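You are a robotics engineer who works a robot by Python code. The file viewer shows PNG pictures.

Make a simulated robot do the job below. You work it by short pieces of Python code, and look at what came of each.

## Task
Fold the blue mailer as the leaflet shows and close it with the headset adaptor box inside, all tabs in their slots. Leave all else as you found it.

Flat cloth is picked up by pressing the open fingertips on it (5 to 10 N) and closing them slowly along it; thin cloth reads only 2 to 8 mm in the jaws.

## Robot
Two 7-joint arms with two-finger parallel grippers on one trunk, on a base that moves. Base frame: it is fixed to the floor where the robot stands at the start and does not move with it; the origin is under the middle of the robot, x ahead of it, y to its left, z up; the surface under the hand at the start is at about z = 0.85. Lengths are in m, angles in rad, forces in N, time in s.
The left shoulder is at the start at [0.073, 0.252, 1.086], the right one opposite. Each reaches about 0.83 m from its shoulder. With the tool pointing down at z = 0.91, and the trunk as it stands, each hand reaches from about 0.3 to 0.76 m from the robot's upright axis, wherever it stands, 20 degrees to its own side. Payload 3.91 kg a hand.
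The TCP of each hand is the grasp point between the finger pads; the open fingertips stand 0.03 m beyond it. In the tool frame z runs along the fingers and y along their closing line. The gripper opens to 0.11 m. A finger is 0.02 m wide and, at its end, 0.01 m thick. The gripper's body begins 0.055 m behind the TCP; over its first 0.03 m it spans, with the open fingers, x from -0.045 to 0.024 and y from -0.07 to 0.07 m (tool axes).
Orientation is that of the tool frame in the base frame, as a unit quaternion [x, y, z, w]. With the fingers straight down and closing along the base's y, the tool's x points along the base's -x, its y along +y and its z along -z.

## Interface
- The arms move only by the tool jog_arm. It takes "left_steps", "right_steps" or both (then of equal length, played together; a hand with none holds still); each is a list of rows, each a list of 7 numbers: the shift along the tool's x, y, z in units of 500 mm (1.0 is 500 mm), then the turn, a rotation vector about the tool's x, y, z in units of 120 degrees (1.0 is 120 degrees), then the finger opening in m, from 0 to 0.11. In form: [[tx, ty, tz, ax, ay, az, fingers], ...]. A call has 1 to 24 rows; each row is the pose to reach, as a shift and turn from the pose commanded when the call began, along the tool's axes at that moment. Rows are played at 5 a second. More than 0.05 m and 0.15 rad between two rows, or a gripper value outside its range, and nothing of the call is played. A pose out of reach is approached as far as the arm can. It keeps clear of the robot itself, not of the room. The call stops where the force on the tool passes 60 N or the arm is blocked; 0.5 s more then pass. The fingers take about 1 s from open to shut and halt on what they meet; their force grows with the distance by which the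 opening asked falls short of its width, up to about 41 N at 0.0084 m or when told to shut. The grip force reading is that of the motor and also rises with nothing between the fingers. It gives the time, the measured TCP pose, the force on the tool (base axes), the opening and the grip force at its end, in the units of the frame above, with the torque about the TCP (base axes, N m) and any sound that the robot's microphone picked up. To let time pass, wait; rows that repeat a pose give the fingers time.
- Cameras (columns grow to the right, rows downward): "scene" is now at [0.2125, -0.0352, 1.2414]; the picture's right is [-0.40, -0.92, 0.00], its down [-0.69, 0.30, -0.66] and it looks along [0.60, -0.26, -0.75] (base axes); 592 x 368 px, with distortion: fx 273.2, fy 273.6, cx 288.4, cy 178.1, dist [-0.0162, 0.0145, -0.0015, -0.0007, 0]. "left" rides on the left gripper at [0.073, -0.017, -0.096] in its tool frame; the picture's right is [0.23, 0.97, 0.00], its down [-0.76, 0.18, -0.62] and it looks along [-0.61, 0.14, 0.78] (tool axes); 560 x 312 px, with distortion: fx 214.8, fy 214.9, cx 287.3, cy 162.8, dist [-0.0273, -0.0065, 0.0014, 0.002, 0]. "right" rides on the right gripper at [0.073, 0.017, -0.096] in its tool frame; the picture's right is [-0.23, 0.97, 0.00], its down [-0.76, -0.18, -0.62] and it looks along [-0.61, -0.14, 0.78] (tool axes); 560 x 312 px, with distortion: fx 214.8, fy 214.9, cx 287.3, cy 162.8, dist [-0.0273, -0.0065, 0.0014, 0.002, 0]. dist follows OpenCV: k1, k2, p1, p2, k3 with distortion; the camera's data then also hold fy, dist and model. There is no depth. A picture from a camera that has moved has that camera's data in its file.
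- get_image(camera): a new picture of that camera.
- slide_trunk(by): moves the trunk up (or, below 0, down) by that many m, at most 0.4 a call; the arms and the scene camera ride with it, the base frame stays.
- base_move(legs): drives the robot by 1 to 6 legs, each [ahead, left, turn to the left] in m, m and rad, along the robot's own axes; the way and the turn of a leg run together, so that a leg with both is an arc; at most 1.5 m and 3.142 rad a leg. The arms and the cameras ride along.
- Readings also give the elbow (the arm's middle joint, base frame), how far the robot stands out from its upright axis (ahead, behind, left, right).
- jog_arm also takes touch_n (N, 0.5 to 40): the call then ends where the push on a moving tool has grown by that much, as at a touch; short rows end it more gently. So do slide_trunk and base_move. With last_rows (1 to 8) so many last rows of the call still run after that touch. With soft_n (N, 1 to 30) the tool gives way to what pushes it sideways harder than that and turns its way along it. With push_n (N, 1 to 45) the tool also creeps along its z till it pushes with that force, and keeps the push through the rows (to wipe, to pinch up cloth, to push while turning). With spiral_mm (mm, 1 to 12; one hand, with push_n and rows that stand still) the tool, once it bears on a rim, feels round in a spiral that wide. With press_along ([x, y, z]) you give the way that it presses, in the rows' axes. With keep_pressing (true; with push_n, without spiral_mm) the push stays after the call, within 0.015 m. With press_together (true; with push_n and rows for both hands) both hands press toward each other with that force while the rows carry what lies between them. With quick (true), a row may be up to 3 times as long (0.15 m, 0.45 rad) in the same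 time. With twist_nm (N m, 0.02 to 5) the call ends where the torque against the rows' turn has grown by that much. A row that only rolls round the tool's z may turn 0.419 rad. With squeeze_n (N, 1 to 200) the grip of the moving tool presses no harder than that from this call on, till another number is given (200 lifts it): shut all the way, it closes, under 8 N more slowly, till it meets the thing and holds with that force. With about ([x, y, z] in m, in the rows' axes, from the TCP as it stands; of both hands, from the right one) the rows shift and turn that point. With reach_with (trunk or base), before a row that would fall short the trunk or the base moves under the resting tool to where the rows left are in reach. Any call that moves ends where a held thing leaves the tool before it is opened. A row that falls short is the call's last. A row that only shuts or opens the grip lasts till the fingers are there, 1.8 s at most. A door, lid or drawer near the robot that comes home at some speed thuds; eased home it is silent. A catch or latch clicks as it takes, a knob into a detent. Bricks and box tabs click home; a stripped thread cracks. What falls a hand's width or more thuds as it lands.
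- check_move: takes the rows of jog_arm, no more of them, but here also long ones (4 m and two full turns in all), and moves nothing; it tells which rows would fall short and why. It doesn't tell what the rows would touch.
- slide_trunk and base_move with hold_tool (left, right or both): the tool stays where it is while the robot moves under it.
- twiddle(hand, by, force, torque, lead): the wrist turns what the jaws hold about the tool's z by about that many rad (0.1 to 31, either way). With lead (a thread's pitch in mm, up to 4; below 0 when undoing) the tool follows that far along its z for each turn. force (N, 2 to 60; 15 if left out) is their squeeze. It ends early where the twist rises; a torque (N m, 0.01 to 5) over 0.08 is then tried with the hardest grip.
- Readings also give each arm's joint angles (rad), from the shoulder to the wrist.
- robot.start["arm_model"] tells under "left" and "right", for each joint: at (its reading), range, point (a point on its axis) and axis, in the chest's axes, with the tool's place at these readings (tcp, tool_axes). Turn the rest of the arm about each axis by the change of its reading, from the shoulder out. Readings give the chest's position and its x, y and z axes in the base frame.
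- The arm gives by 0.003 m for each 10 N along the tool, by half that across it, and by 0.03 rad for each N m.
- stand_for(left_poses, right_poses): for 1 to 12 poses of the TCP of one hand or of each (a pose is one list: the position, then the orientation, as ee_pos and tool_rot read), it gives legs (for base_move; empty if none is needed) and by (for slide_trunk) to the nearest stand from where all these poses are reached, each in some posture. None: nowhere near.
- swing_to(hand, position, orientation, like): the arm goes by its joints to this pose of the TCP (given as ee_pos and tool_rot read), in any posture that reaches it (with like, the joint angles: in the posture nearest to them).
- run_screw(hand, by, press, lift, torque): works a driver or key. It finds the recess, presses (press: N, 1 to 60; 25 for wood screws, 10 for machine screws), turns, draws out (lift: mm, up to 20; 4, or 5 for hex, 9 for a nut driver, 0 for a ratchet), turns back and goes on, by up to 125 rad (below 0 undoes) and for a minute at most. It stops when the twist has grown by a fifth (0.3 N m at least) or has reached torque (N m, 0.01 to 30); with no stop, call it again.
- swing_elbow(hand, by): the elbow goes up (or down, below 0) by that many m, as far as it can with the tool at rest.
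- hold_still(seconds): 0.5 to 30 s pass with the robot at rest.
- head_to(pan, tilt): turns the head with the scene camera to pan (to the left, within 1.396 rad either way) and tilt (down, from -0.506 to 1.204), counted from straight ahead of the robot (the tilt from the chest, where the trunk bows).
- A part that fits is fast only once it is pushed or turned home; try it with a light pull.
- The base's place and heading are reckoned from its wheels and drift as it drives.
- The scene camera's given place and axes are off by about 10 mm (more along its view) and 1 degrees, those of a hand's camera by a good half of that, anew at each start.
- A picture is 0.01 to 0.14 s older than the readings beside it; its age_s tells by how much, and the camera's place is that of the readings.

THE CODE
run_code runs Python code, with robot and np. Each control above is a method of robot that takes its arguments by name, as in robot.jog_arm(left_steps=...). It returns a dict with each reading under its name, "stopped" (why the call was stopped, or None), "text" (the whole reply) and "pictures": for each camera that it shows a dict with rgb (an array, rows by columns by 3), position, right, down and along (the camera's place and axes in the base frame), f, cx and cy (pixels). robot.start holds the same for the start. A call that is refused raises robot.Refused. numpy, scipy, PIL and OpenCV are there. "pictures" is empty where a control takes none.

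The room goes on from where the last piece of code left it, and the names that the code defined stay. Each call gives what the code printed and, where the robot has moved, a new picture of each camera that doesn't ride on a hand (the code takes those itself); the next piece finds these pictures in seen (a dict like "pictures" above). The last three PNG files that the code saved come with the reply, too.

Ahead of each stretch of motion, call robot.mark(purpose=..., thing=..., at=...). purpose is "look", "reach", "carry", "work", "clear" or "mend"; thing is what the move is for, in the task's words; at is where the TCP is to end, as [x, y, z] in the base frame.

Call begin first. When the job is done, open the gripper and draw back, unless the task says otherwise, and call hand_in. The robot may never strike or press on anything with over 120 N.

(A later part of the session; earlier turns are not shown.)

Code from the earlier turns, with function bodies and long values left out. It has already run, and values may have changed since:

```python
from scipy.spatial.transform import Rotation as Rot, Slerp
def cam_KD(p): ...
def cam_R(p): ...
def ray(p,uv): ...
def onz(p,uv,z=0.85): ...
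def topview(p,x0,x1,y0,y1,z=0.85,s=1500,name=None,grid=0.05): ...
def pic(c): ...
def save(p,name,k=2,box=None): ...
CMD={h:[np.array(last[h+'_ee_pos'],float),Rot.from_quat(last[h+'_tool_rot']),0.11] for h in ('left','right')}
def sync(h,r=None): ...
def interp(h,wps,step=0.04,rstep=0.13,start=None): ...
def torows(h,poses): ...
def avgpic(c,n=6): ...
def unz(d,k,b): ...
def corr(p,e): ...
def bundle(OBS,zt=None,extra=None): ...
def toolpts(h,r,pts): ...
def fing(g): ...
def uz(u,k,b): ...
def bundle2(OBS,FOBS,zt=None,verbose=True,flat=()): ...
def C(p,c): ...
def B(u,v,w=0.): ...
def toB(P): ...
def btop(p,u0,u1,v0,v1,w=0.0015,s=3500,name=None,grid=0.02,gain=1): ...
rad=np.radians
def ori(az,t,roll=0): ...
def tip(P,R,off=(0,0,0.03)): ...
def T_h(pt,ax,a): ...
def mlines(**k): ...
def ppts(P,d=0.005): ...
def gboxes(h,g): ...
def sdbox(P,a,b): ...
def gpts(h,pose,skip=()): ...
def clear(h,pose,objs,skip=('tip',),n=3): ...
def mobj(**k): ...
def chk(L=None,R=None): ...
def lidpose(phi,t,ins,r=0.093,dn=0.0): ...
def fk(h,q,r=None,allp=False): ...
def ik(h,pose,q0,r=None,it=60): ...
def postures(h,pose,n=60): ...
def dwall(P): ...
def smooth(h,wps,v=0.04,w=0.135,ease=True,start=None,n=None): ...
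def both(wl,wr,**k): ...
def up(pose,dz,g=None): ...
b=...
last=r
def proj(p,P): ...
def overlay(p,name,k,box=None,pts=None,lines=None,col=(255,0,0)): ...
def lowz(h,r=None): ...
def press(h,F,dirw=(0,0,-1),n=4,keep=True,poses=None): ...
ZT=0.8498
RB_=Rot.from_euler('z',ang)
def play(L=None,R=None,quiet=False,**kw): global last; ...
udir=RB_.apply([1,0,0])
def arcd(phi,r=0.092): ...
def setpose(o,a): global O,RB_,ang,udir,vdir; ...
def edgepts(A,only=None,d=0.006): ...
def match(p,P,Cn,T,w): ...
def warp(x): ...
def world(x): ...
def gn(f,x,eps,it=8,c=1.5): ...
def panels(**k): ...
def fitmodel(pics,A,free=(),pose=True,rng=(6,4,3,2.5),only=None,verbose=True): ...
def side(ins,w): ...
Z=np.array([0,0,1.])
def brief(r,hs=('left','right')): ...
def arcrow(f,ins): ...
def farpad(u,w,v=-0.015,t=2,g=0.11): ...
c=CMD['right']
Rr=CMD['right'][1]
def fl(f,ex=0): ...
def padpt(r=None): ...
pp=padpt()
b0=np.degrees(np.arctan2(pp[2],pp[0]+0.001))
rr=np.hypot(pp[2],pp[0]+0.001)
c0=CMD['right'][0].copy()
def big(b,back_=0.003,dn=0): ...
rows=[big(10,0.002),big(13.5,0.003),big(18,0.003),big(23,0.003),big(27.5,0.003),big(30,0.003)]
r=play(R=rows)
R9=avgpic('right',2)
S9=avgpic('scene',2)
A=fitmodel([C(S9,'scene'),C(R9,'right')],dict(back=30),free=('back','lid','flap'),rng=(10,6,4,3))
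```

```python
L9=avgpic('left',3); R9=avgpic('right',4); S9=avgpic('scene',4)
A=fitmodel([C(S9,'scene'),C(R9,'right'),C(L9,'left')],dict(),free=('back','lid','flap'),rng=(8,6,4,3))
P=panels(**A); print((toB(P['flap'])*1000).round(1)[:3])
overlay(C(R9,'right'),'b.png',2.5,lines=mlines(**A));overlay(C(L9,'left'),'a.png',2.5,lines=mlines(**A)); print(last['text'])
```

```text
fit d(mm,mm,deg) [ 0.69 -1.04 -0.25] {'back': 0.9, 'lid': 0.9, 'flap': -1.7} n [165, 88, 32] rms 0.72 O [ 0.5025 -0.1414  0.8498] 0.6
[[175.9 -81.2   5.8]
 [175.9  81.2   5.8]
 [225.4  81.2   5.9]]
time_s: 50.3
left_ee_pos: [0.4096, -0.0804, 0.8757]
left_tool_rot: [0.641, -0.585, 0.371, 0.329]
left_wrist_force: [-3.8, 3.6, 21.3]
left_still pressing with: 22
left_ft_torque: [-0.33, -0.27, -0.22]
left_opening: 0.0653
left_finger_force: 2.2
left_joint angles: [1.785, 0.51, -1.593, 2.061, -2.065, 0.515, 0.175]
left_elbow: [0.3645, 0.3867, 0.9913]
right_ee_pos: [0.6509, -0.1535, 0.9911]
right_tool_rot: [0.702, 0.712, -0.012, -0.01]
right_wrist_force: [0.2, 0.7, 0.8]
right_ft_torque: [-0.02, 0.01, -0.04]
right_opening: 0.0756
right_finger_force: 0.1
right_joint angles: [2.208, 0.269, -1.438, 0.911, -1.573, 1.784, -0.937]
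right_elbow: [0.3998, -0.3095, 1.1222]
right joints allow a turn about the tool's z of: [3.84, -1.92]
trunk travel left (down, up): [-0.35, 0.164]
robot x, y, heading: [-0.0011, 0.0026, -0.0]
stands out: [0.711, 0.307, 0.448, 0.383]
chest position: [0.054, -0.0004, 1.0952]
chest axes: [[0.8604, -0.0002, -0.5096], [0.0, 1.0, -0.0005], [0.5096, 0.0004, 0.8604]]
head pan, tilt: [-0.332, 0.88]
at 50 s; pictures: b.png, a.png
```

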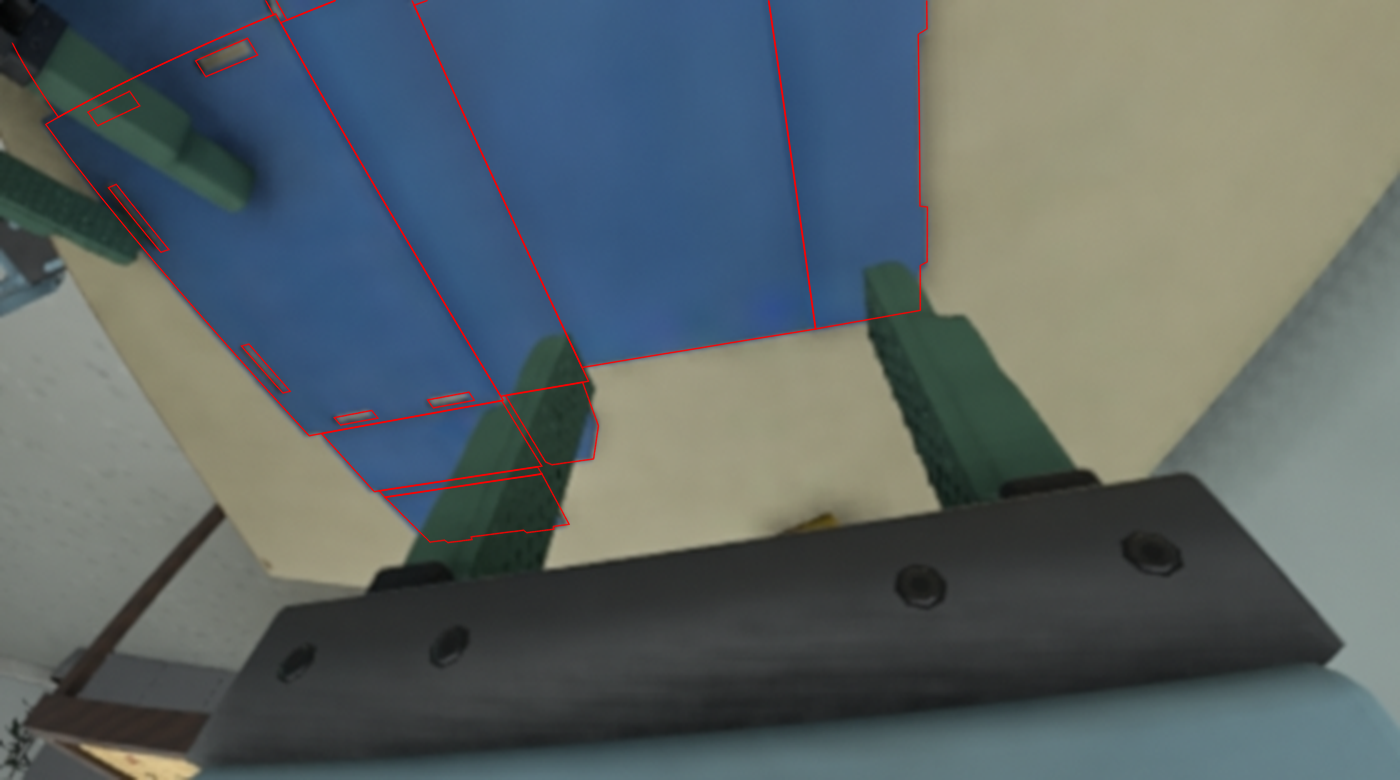

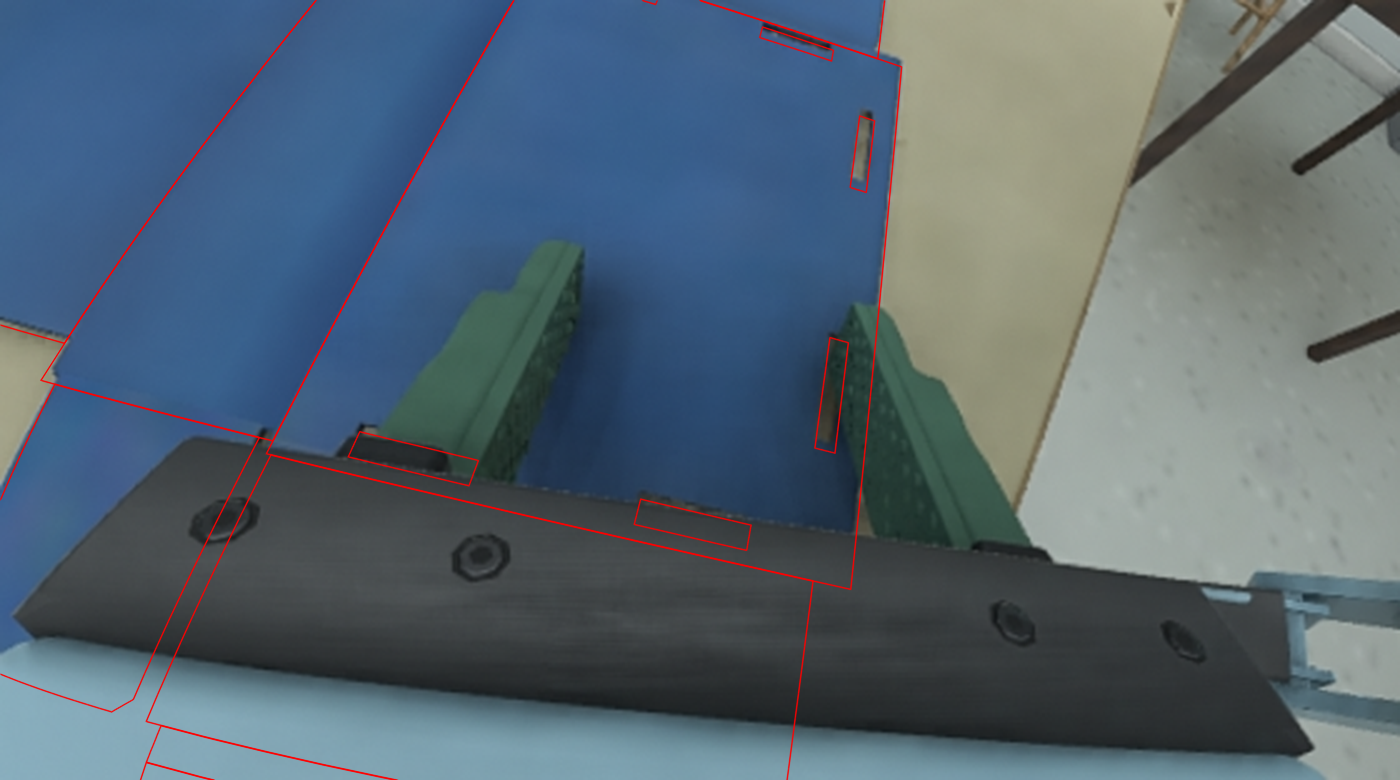

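```python
P1=farpad(0.2305,0.005,t=3); P0=farpad(0.2305,-0.003,t=3)
robot.mark(purpose='mend',thing='blue mailer: take the far edge of the lid again',at=P0[0].tolist())
r=play(R=smooth('right',[farpad(0.2305,0.025,t=3),P1],v=0.03),squeeze_n=200)
r=play(R=interp('right',[P0],step=0.002),touch_n=2.5); print(padpt()*1000)
c=CMD['right']
r=play(R=interp('right',[(c[0]-udir*0.012+Z*0.0002,)],step=0.0015),touch_n=5); print(padpt()*1000)
R9=avgpic('right',3); overlay(C(R9,'right'),'b.png',6,(280,40,440,200))
```

```text
right tipB [173.9 -15.3   6.7] F [-0.7, 0.4, -0.7] mean None T [-0.01, 0.0, -0.03] open 0.1077 gf 0.0 err [-1.7 -0.1 -1.1] 0.5
{'time_s': 51.8}
STOPPED stopped in row 4 (right hand): the force on the tool changed by as much as was asked; the 
right tipB [174.4 -16.6   4. ] F [0.1, -0.1, -0.4] mean None T [-0.01, 0.02, -0.02] open 0.1077 gf 0.0 err [-1.2 -1.4 -0. ] 0.5
{'time_s': 53.0}
[228.21745506 -16.21057415   1.3710623 ]
STOPPED stopped in row 6 (right hand): the force on the tool changed by as much as was asked; the 
right tipB [170.7 -15.9   3.2] F [2.8, 0.7, -0.3] mean None T [-0.01, -0.13, -0.01] open 0.1083 gf 2.2 err [ 0.  -0.9 -0.9] 0.5
{'time_s': 54.7}
[224.80745188 -15.88189344   0.85531043]
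at 55 s; pictures: scene, b.png
```

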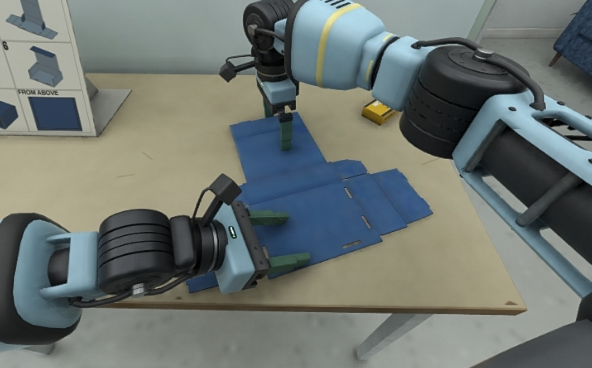

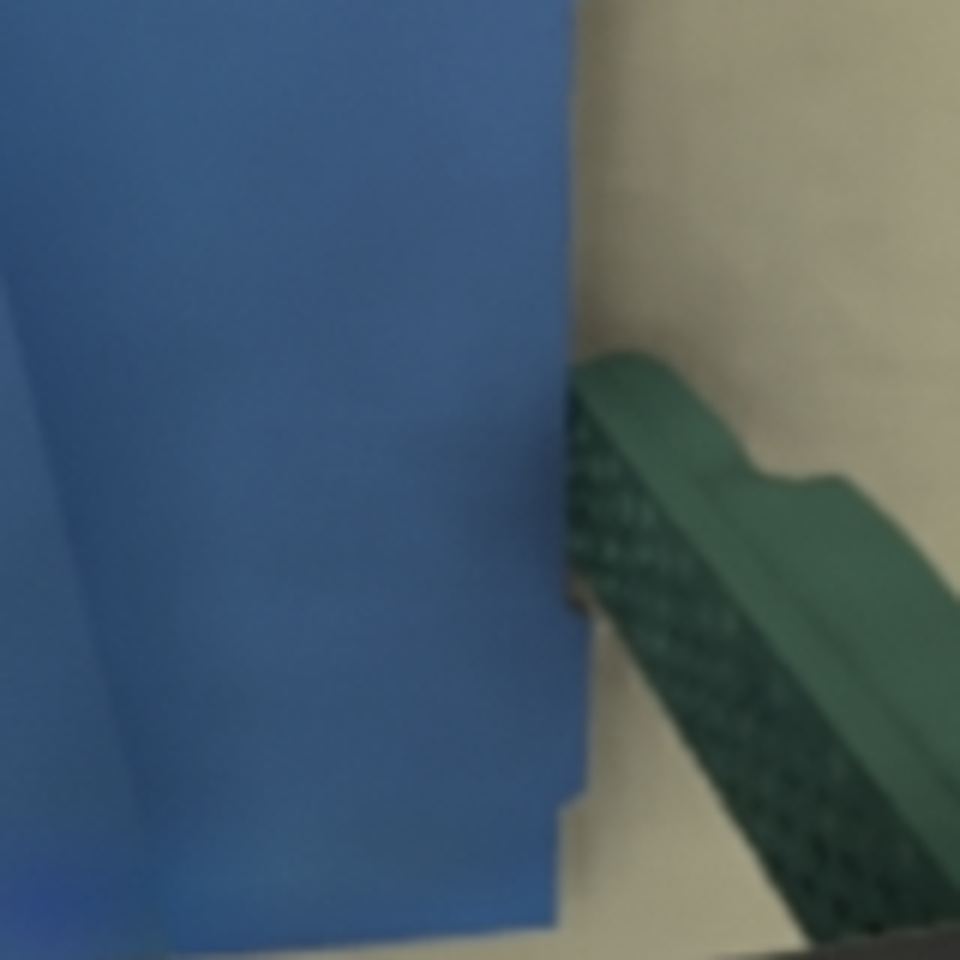

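```python
c0=CMD['right'][0].copy(); Rr=CMD['right'][1]; gg=CMD['right'][2]
b0=1.2; rr=0.2265; cor=0.0
def big(b,cor): return (c0+RB_.apply([rr*(np.cos(rad(b))-np.cos(rad(b0)))-cor*np.cos(rad(b)),0,rr*(np.sin(rad(b))-np.sin(rad(b0)))-cor*np.sin(rad(b))*0.5]),Rr,gg)
robot.mark(purpose='work',thing='blue mailer: raise back wall',at=big(40,0.01)[0].tolist())
def liftsteps(bs,Ft=9):
    global b,cor
    for bn in bs:
        F=RB_.inv().apply(last['right_wrist_force'])
        dc=np.clip((Ft-F[0])/2.5,-1,3)/1000+0.00005*bn
        rows=[big(b+(bn-b)*0.25,cor+dc*0.6),big(b+(bn-b)*0.65,cor+dc*0.9),big(bn,cor+dc)]
        r=play(R=rows,quiet=True); b=bn; cor+=dc
        F=RB_.inv().apply(r['right_wrist_force']); pp=padpt()
        print(bn,'cor',round(cor*1000,1),'F',F.round(1),'pad',(pp*1000).round(1),'r',round(np.hypot(pp[0]+0.001,pp[2])*1000,1),'L',r['left_wrist_force'],(toB(toolpts('left',r,[0,0,0.03]))*1000).round(1))
        if F[0]<2 or F[0]>20: break
b=b0
liftsteps([4,8,12,16])
R9=avgpic('right',2); S9=avgpic('scene',2)
A=fitmodel([C(S9,'scene'),C(R9,'right')],dict(back=7,lid=10,flap=4),free=('back','lid','flap'),rng=(8,6,4,3))
overlay(C(R9,'right'),'b.png',2.5,lines=mlines(**A));overlay(C(S9,'scene'),'a.png',4,(160,20,460,310),lines=mlines(**A))
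```

```text
4 cor 2.7 F [ 7.9 -1.7  1.1] pad [224.1 -14.8  13.4] r 225.5 L [-4.8, 2.9, 21.5] [-89.7  36.2  10.7]
8 cor 3.5 F [7.6 0.  0. ] pad [223.2 -15.1  28.9] r 226.1 L [-4.9, 4.2, 22.0] [-89.7  36.1  10.7]
12 cor 4.7 F [ 9.6 -0.1  1.4] pad [219.6 -16.   45. ] r 225.1 L [-5.5, 2.4, 22.9] [-89.7  36.   10.7]
16 cor 5.2 F [ 4.9 -0.7  1.6] pad [215.1 -16.7  59.9] r 224.3 L [-5.0, 2.7, 22.4] [-89.8  36.   10.7]
fit d(mm,mm,deg) [-0.43 -0.6  -0.05] {'back': 6.2, 'lid': 12.4, 'flap': 2.8} n [161, 99] rms 0.88 O [ 0.5021 -0.142   0.8498] 0.55
at 59 s; pictures: scene, b.png, a.png
```

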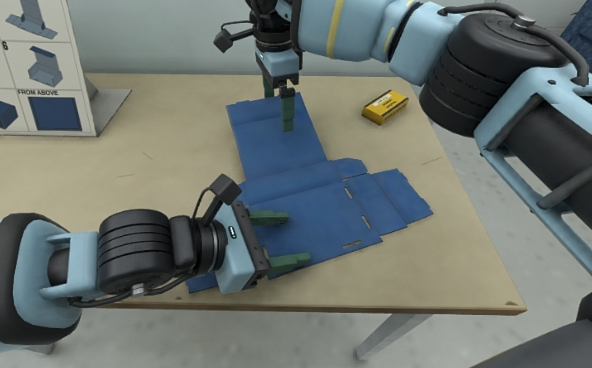

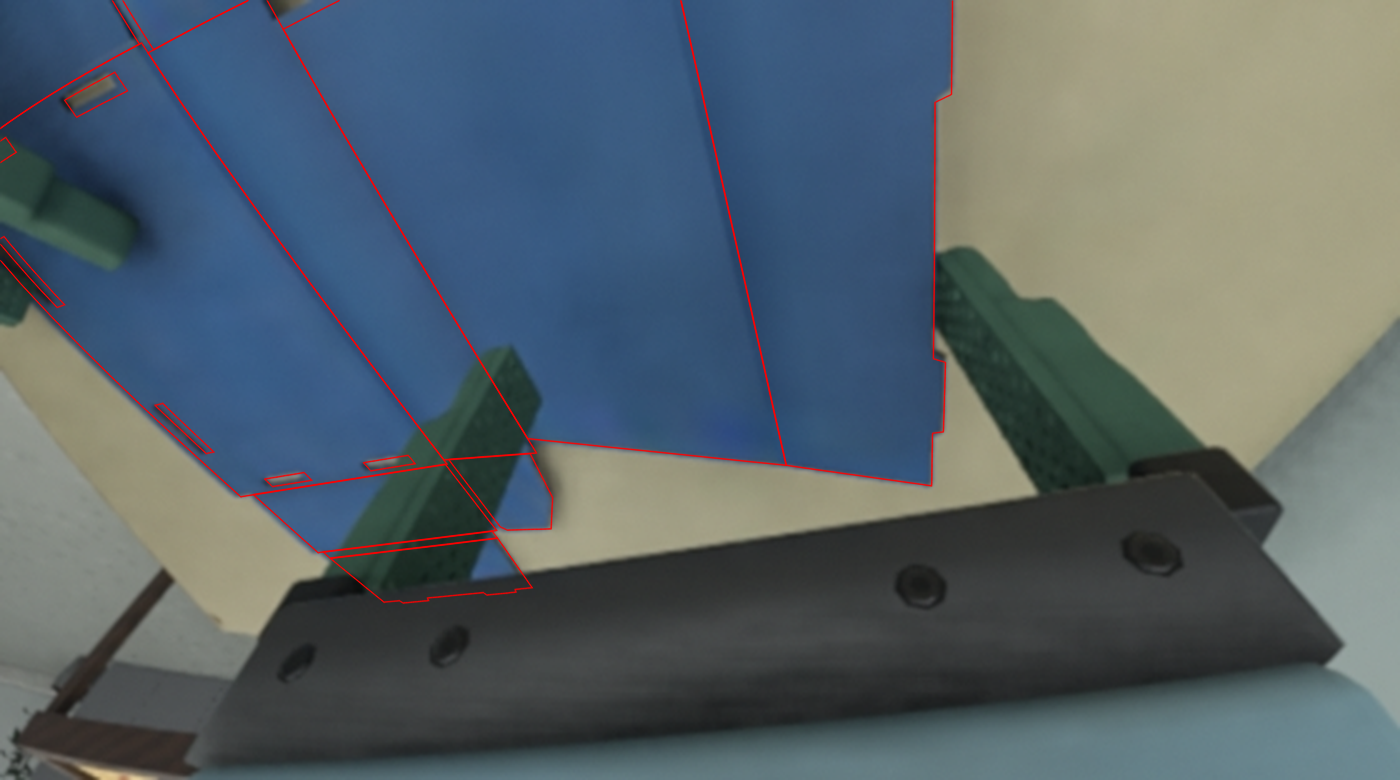

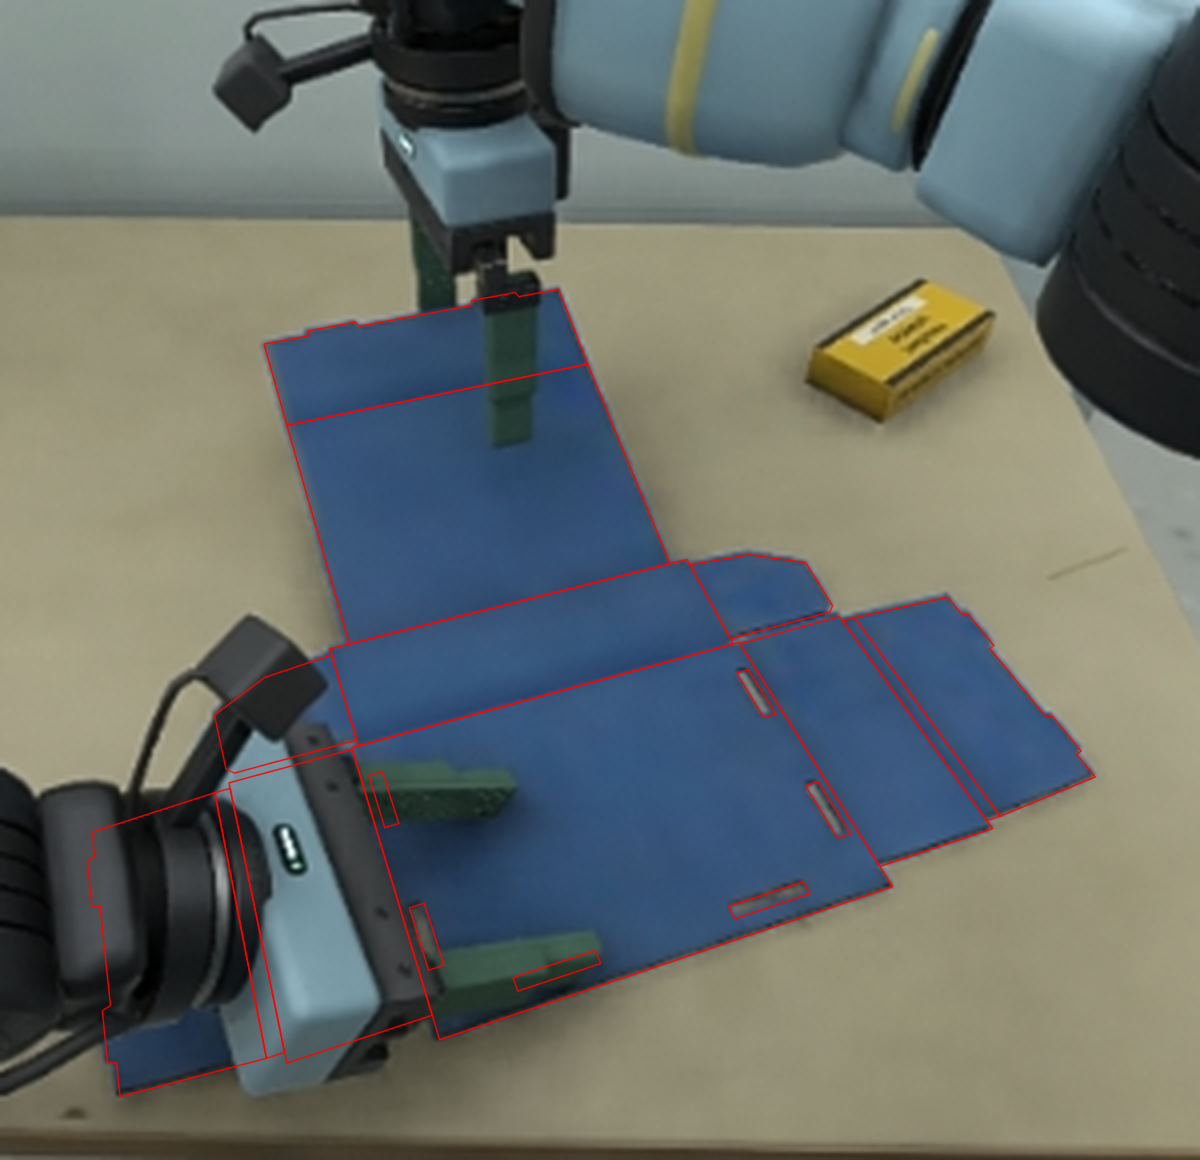

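```python
def big(b,cor): return (c0+RB_.apply([(rr-cor)*np.cos(rad(b))-rr*np.cos(rad(b0)),0,(rr-cor)*np.sin(rad(b))-rr*np.sin(rad(b0))+0.0007]),Rr,gg)
print((big(16,cor)[0]-CMD['right'][0])*1000)
bs=np.linspace(16,33,9)[1:]; rows=[big(x,cor+0.0008+0.00032*(x-16)) for x in bs]; cor=cor+0.0008+0.00032*17; b=33
r=play(R=rows); print(padpt()*1000)
R9=avgpic('right',2); S9=avgpic('scene',2)
A=fitmodel([C(S9,'scene'),C(R9,'right')],dict(back=9,lid=31,flap=4),free=('back','lid','flap'),rng=(10,6,4,3))
print((toB(panels(**A)['flap'][2])*1000).round(1))
overlay(C(R9,'right'),'b.png',2.5,lines=mlines(**A));overlay(C(S9,'scene'),'a.png',4,(160,20,460,310),lines=mlines(**A))
```

```text
[-0.00011223  0.01115388 -0.0227157 ]
right tipB [127.8 -14.5 119.5] F [4.7, -1.4, 3.5] mean None T [-0.03, -0.29, -0.09] open 0.1085 gf 2.5 err [ 2.6 -0.2  2.3] 0.9
{'time_s': 60.7}
[181.98721837 -14.57603926 117.52541258]
fit d(mm,mm,deg) [-0.45  0.22 -0.01] {'back': 5.0, 'lid': 36.6, 'flap': 4.4} n [158, 109] rms 1.05 O [ 0.5016 -0.1418  0.8498] 0.54
[179.1  81.2 123.3]
at 61 s; pictures: scene, b.png, a.png
```

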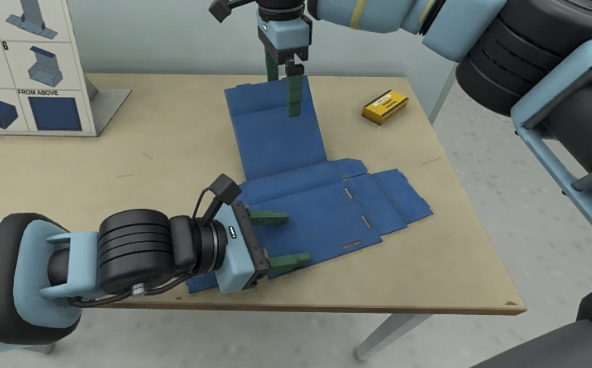

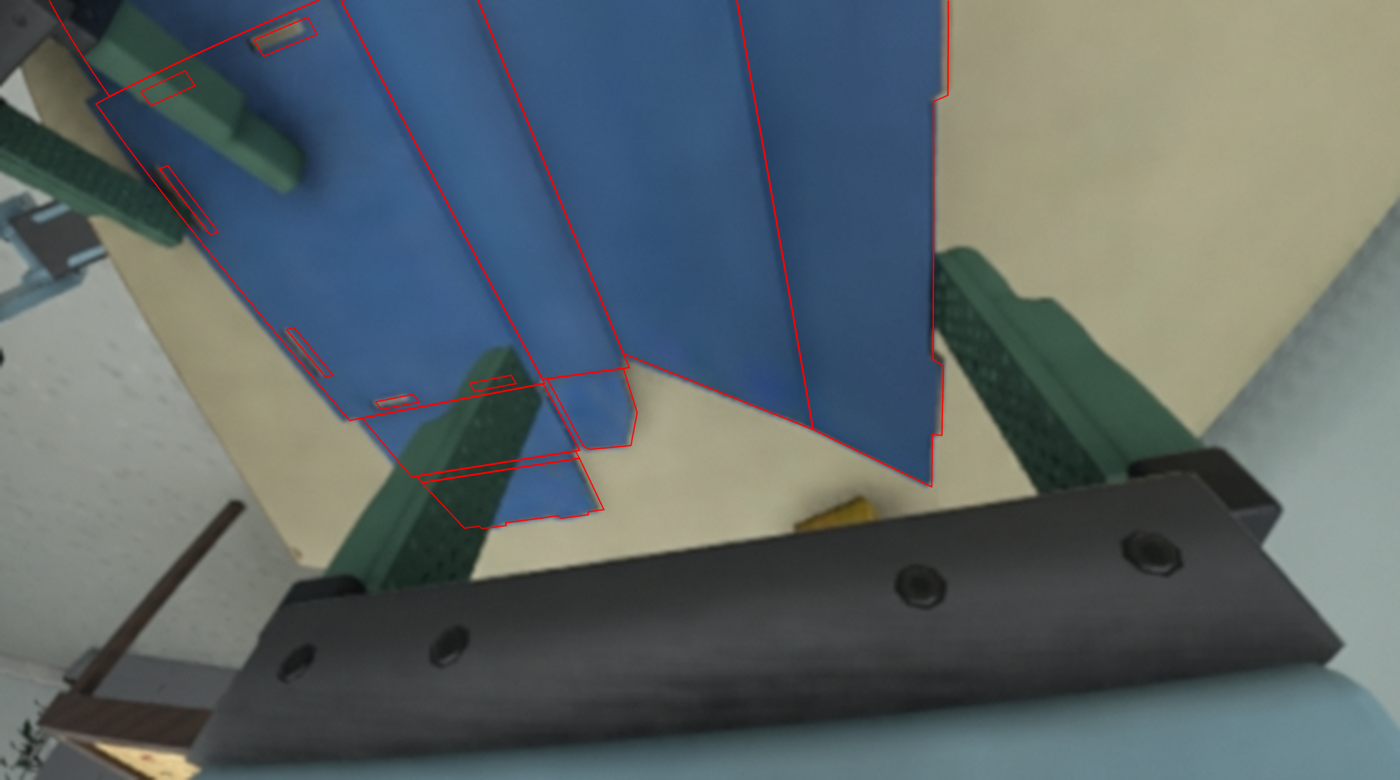

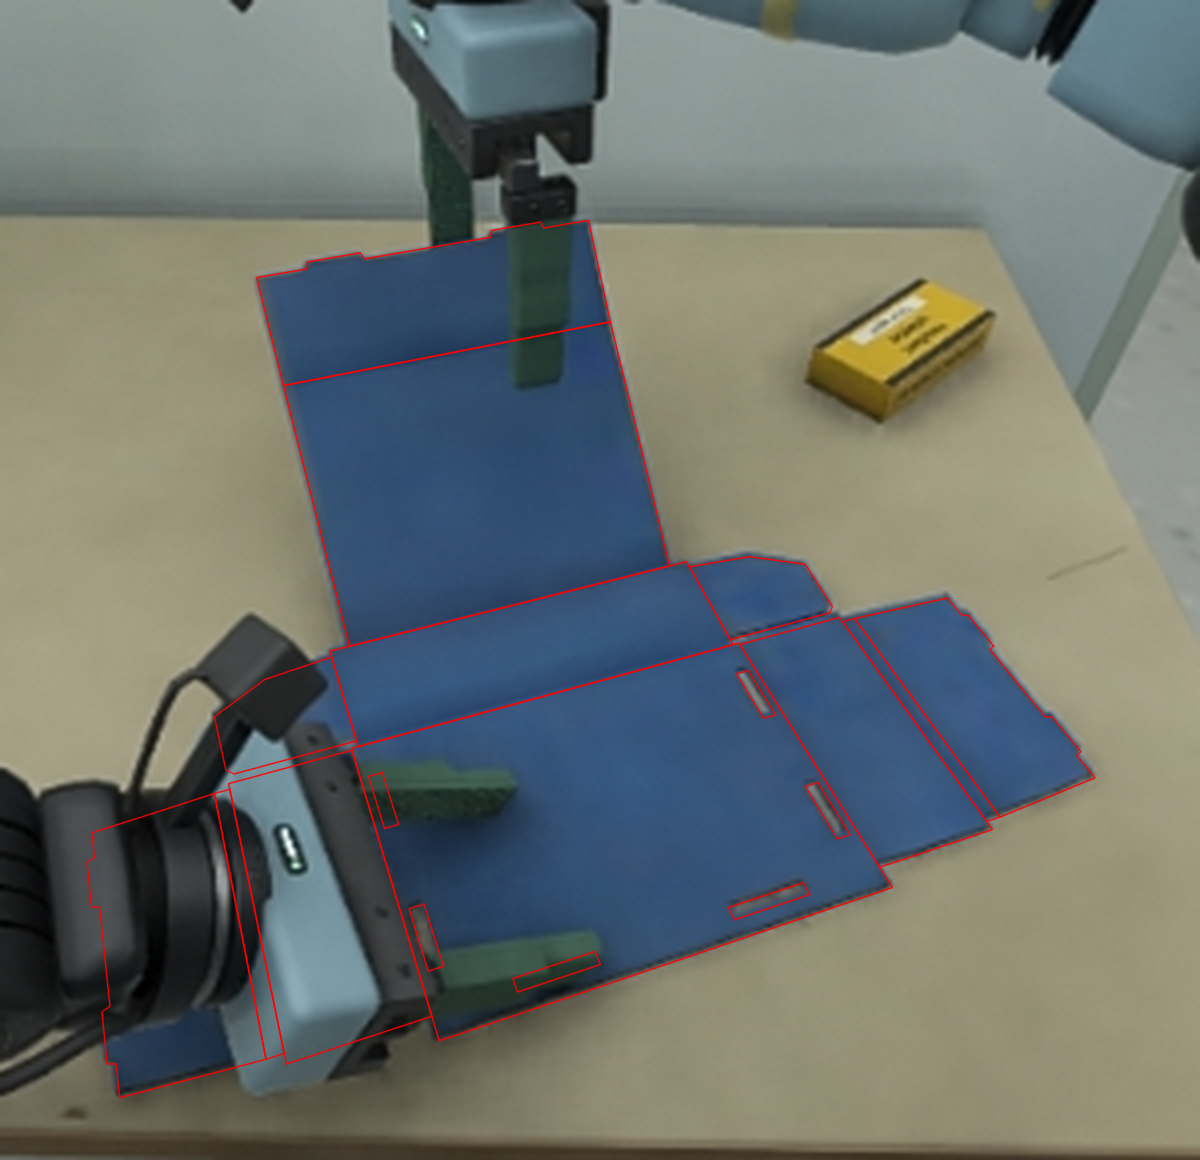

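```python
bs=np.r_[35,38,42,46,50.5,55,60,65,70,74,77,78]; rows=[big(x,cor+min(0.001,0.0001*(x-33))) for x in bs]
chk(R=rows)
Lp=(np.array(last['left_ee_pos']),Rot.from_quat(last['left_tool_rot']),0.065)
print(clear('right',rows[-1],{'L':gpts('left',Lp)}))
r=play(R=rows[:5]); print(padpt()*1000)
R9=avgpic('right',2); S9=avgpic('scene',2)
A=fitmodel([C(S9,'scene'),C(R9,'right')],dict(back=17,lid=43,flap=3),free=('back','lid','flap'),rng=(10,6,4,3))
print((toB(panels(**A)['flap'][2])*1000).round(1))
overlay(C(R9,'right'),'b.png',2.5,lines=mlines(**A))
```

```text
every row is in reach
[(106, 'fin-', 'L'), (137, 'cam', 'L'), (139, 'fin+', 'L')]
right tipB [ 80.  -15.2 165. ] F [1.9, -0.3, -0.3] mean None T [0.02, -0.03, 0.04] open 0.1081 gf 0.8 err [-1.2 -0.7 -0.2] 0.4
{'time_s': 62.0}
[134.01517641 -14.97535923 162.51080773]
fit d(mm,mm,deg) [0.25 0.09 0.03] {'back': 15.2, 'lid': 46.3, 'flap': -0.7} n [151, 100] rms 0.63 O [ 0.5019 -0.1417  0.8498] 0.58
[133.7  81.2 166.8]
at 62 s; pictures: scene, b.png
```

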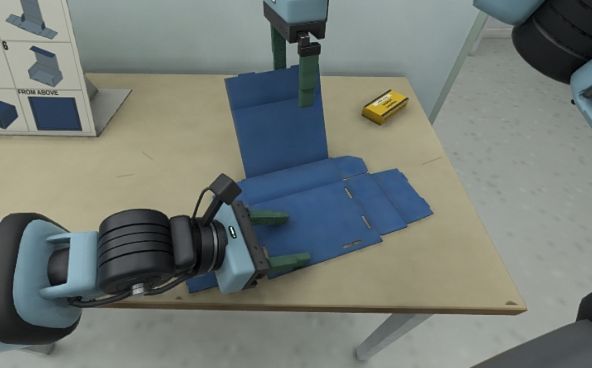

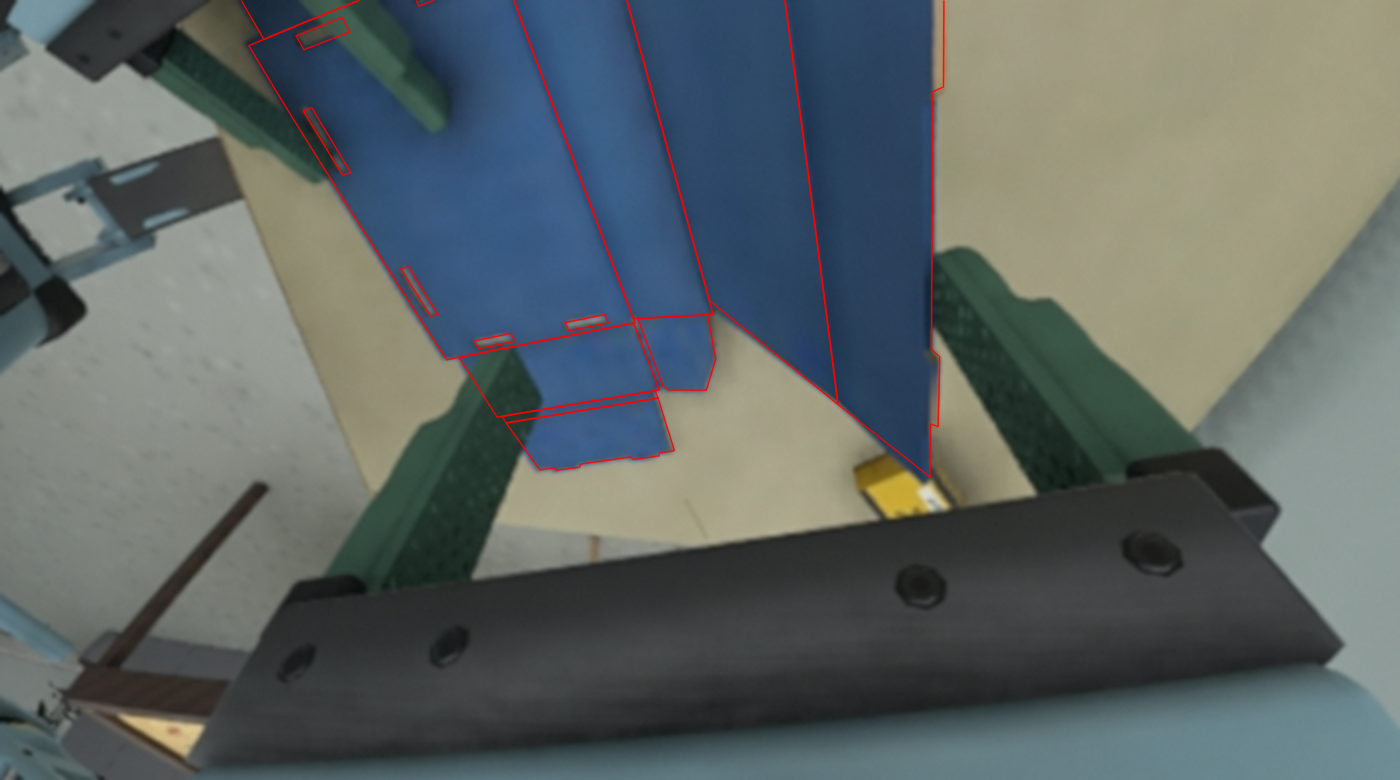

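```python
robot.mark(purpose='work',thing='blue mailer: raise back wall',at=rows[-1][0].tolist())
r=play(R=rows[5:]); print(padpt()*1000,r['right_joint angles'])
R9=avgpic('right',2); S9=avgpic('scene',2)
A=fitmodel([C(S9,'scene'),C(R9,'right')],dict(back=43,lid=46,flap=0),free=('back','lid','flap'),rng=(10,6,4,3))
print((toB(panels(**A)['flap'][2])*1000).round(1))
overlay(C(R9,'right'),'b.png',2.5,lines=mlines(**A));overlay(C(S9,'scene'),'a.png',4,(160,0,460,310),lines=mlines(**A))
```

```text
right tipB [-12.1 -15.1 209.4] F [0.1, 0.0, -0.7] mean None T [-0.02, 0.01, 0.01] open 0.1078 gf 0.1 err [-1.3 -0.5 -0. ] 0.2
{'time_s': 63.9}
[ 41.7160065  -15.07013754 206.76973998] [2.529, 0.583, -1.567, 1.642, -1.15, 1.798, -0.475]
fit d(mm,mm,deg) [-0.43  3.03  0.16] {'back': 4.0, 'lid': 50.4, 'flap': -0.6} n [142, 83] rms 1.16 O [ 0.5014 -0.1387  0.8498] 0.74
[153.6  81.2 145. ]
at 64 s; pictures: scene, b.png, a.png
```

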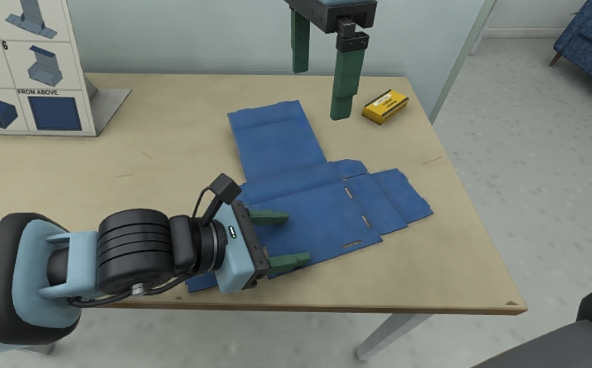

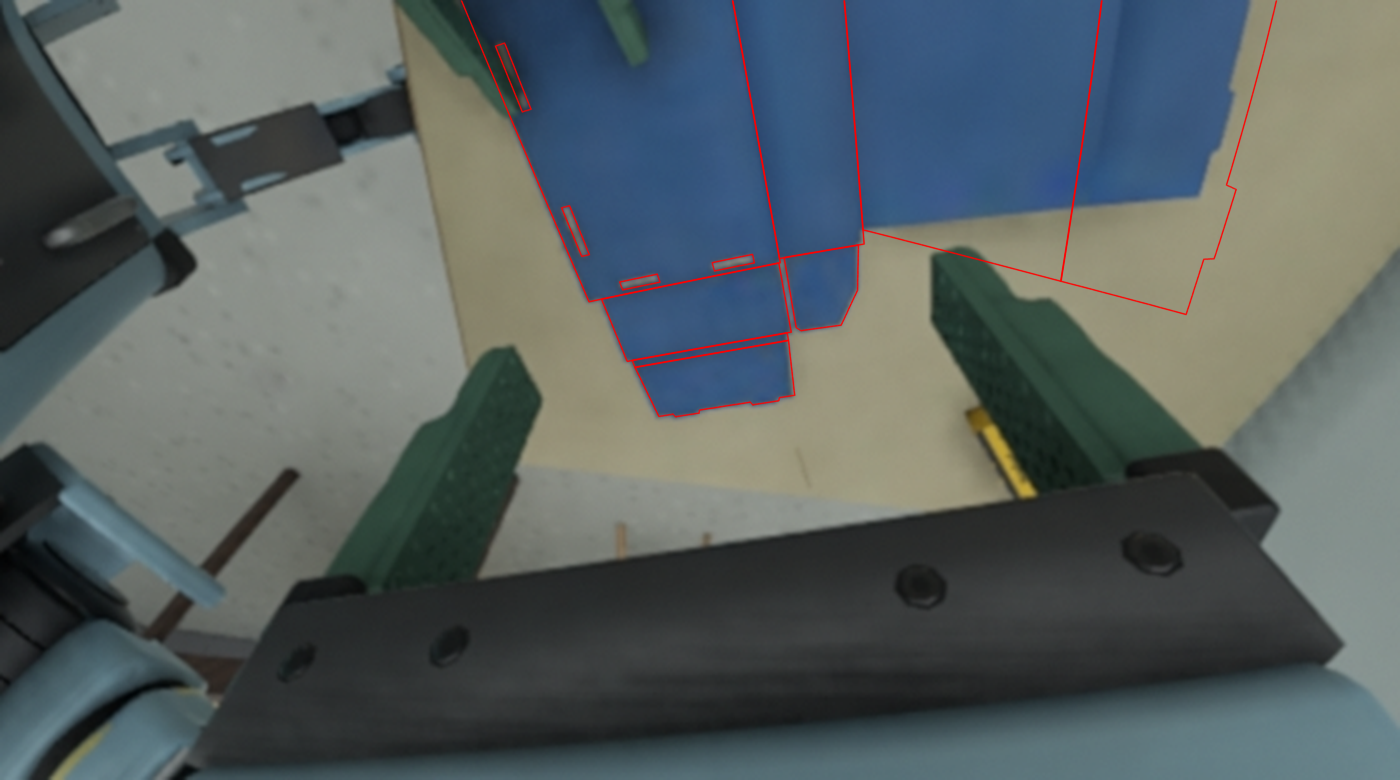

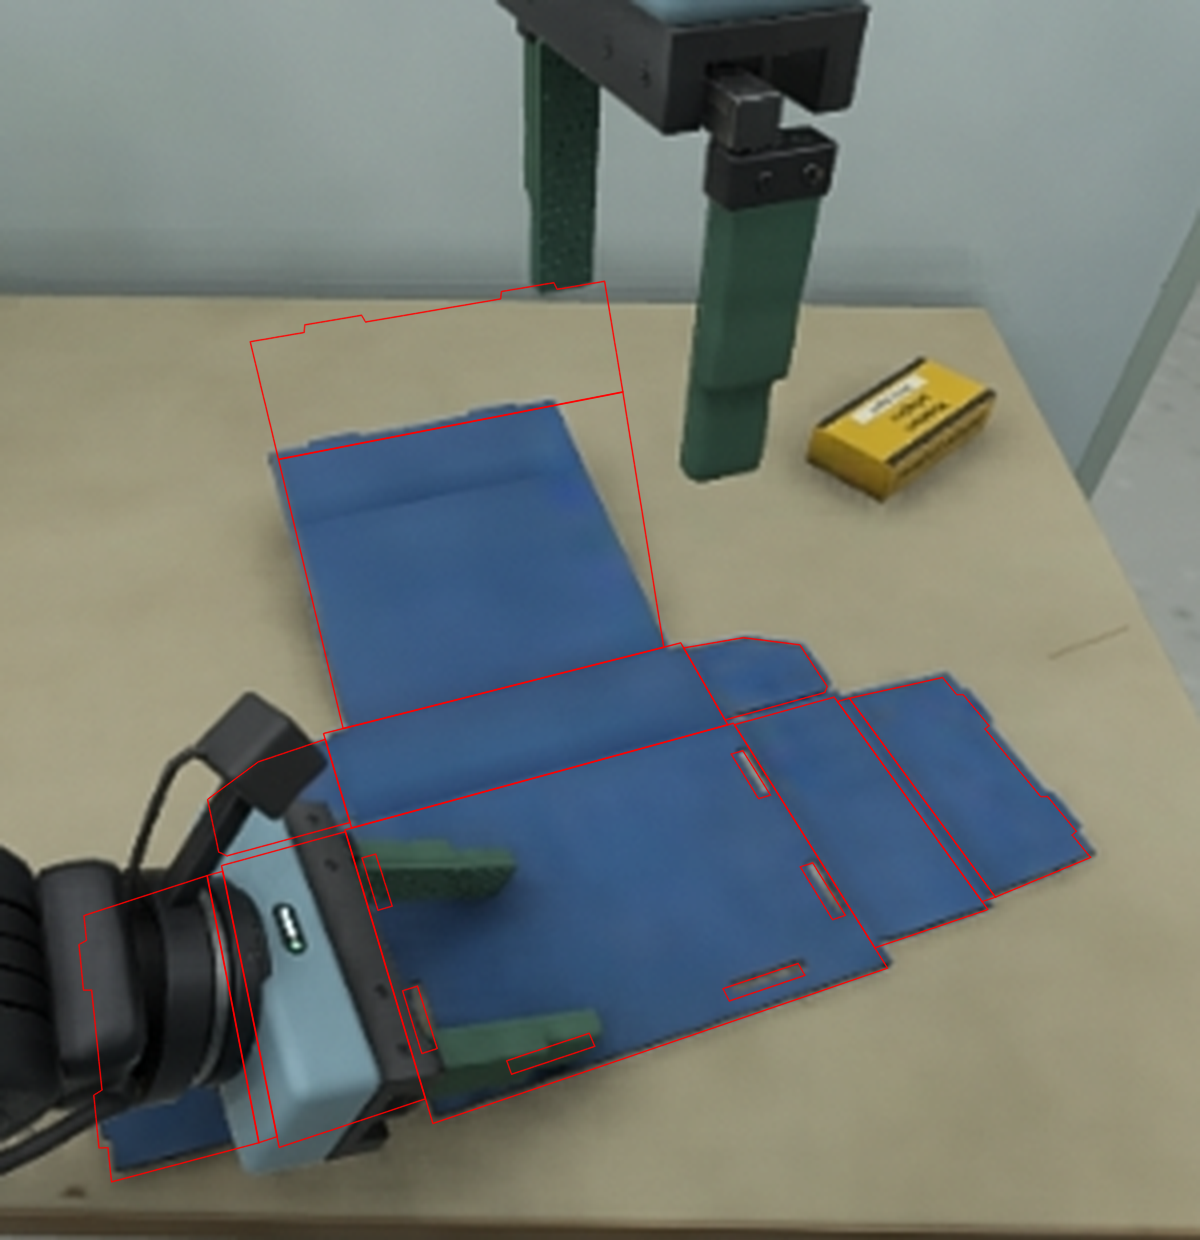

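```python
setpose([0.5019,-0.1417,ZT],rad(0.58))
L9=avgpic('left',3); R9=avgpic('right',4); S9=avgpic('scene',4)
A=fitmodel([C(S9,'scene'),C(R9,'right')],dict(back=3,lid=10,flap=0),free=('back','lid','flap'),rng=(10,6,4,3))
print((toB(panels(**A)['flap'][[0,2]])*1000).round(1))
overlay(C(R9,'right'),'b.png',2.5,lines=mlines(**A));overlay(C(S9,'scene'),'a.png',4,(160,0,460,310),lines=mlines(**A))
```

```text
fit d(mm,mm,deg) [-0.05  1.34 -0.14] {'back': 0.9, 'lid': 10.6, 'flap': 4.3} n [169, 125] rms 0.75 O [ 0.5018 -0.1404  0.8498] 0.44
[[173.5 -81.2  26.3]
 [221.2  81.2  39.8]]
at 64 s; pictures: b.png, a.png
```

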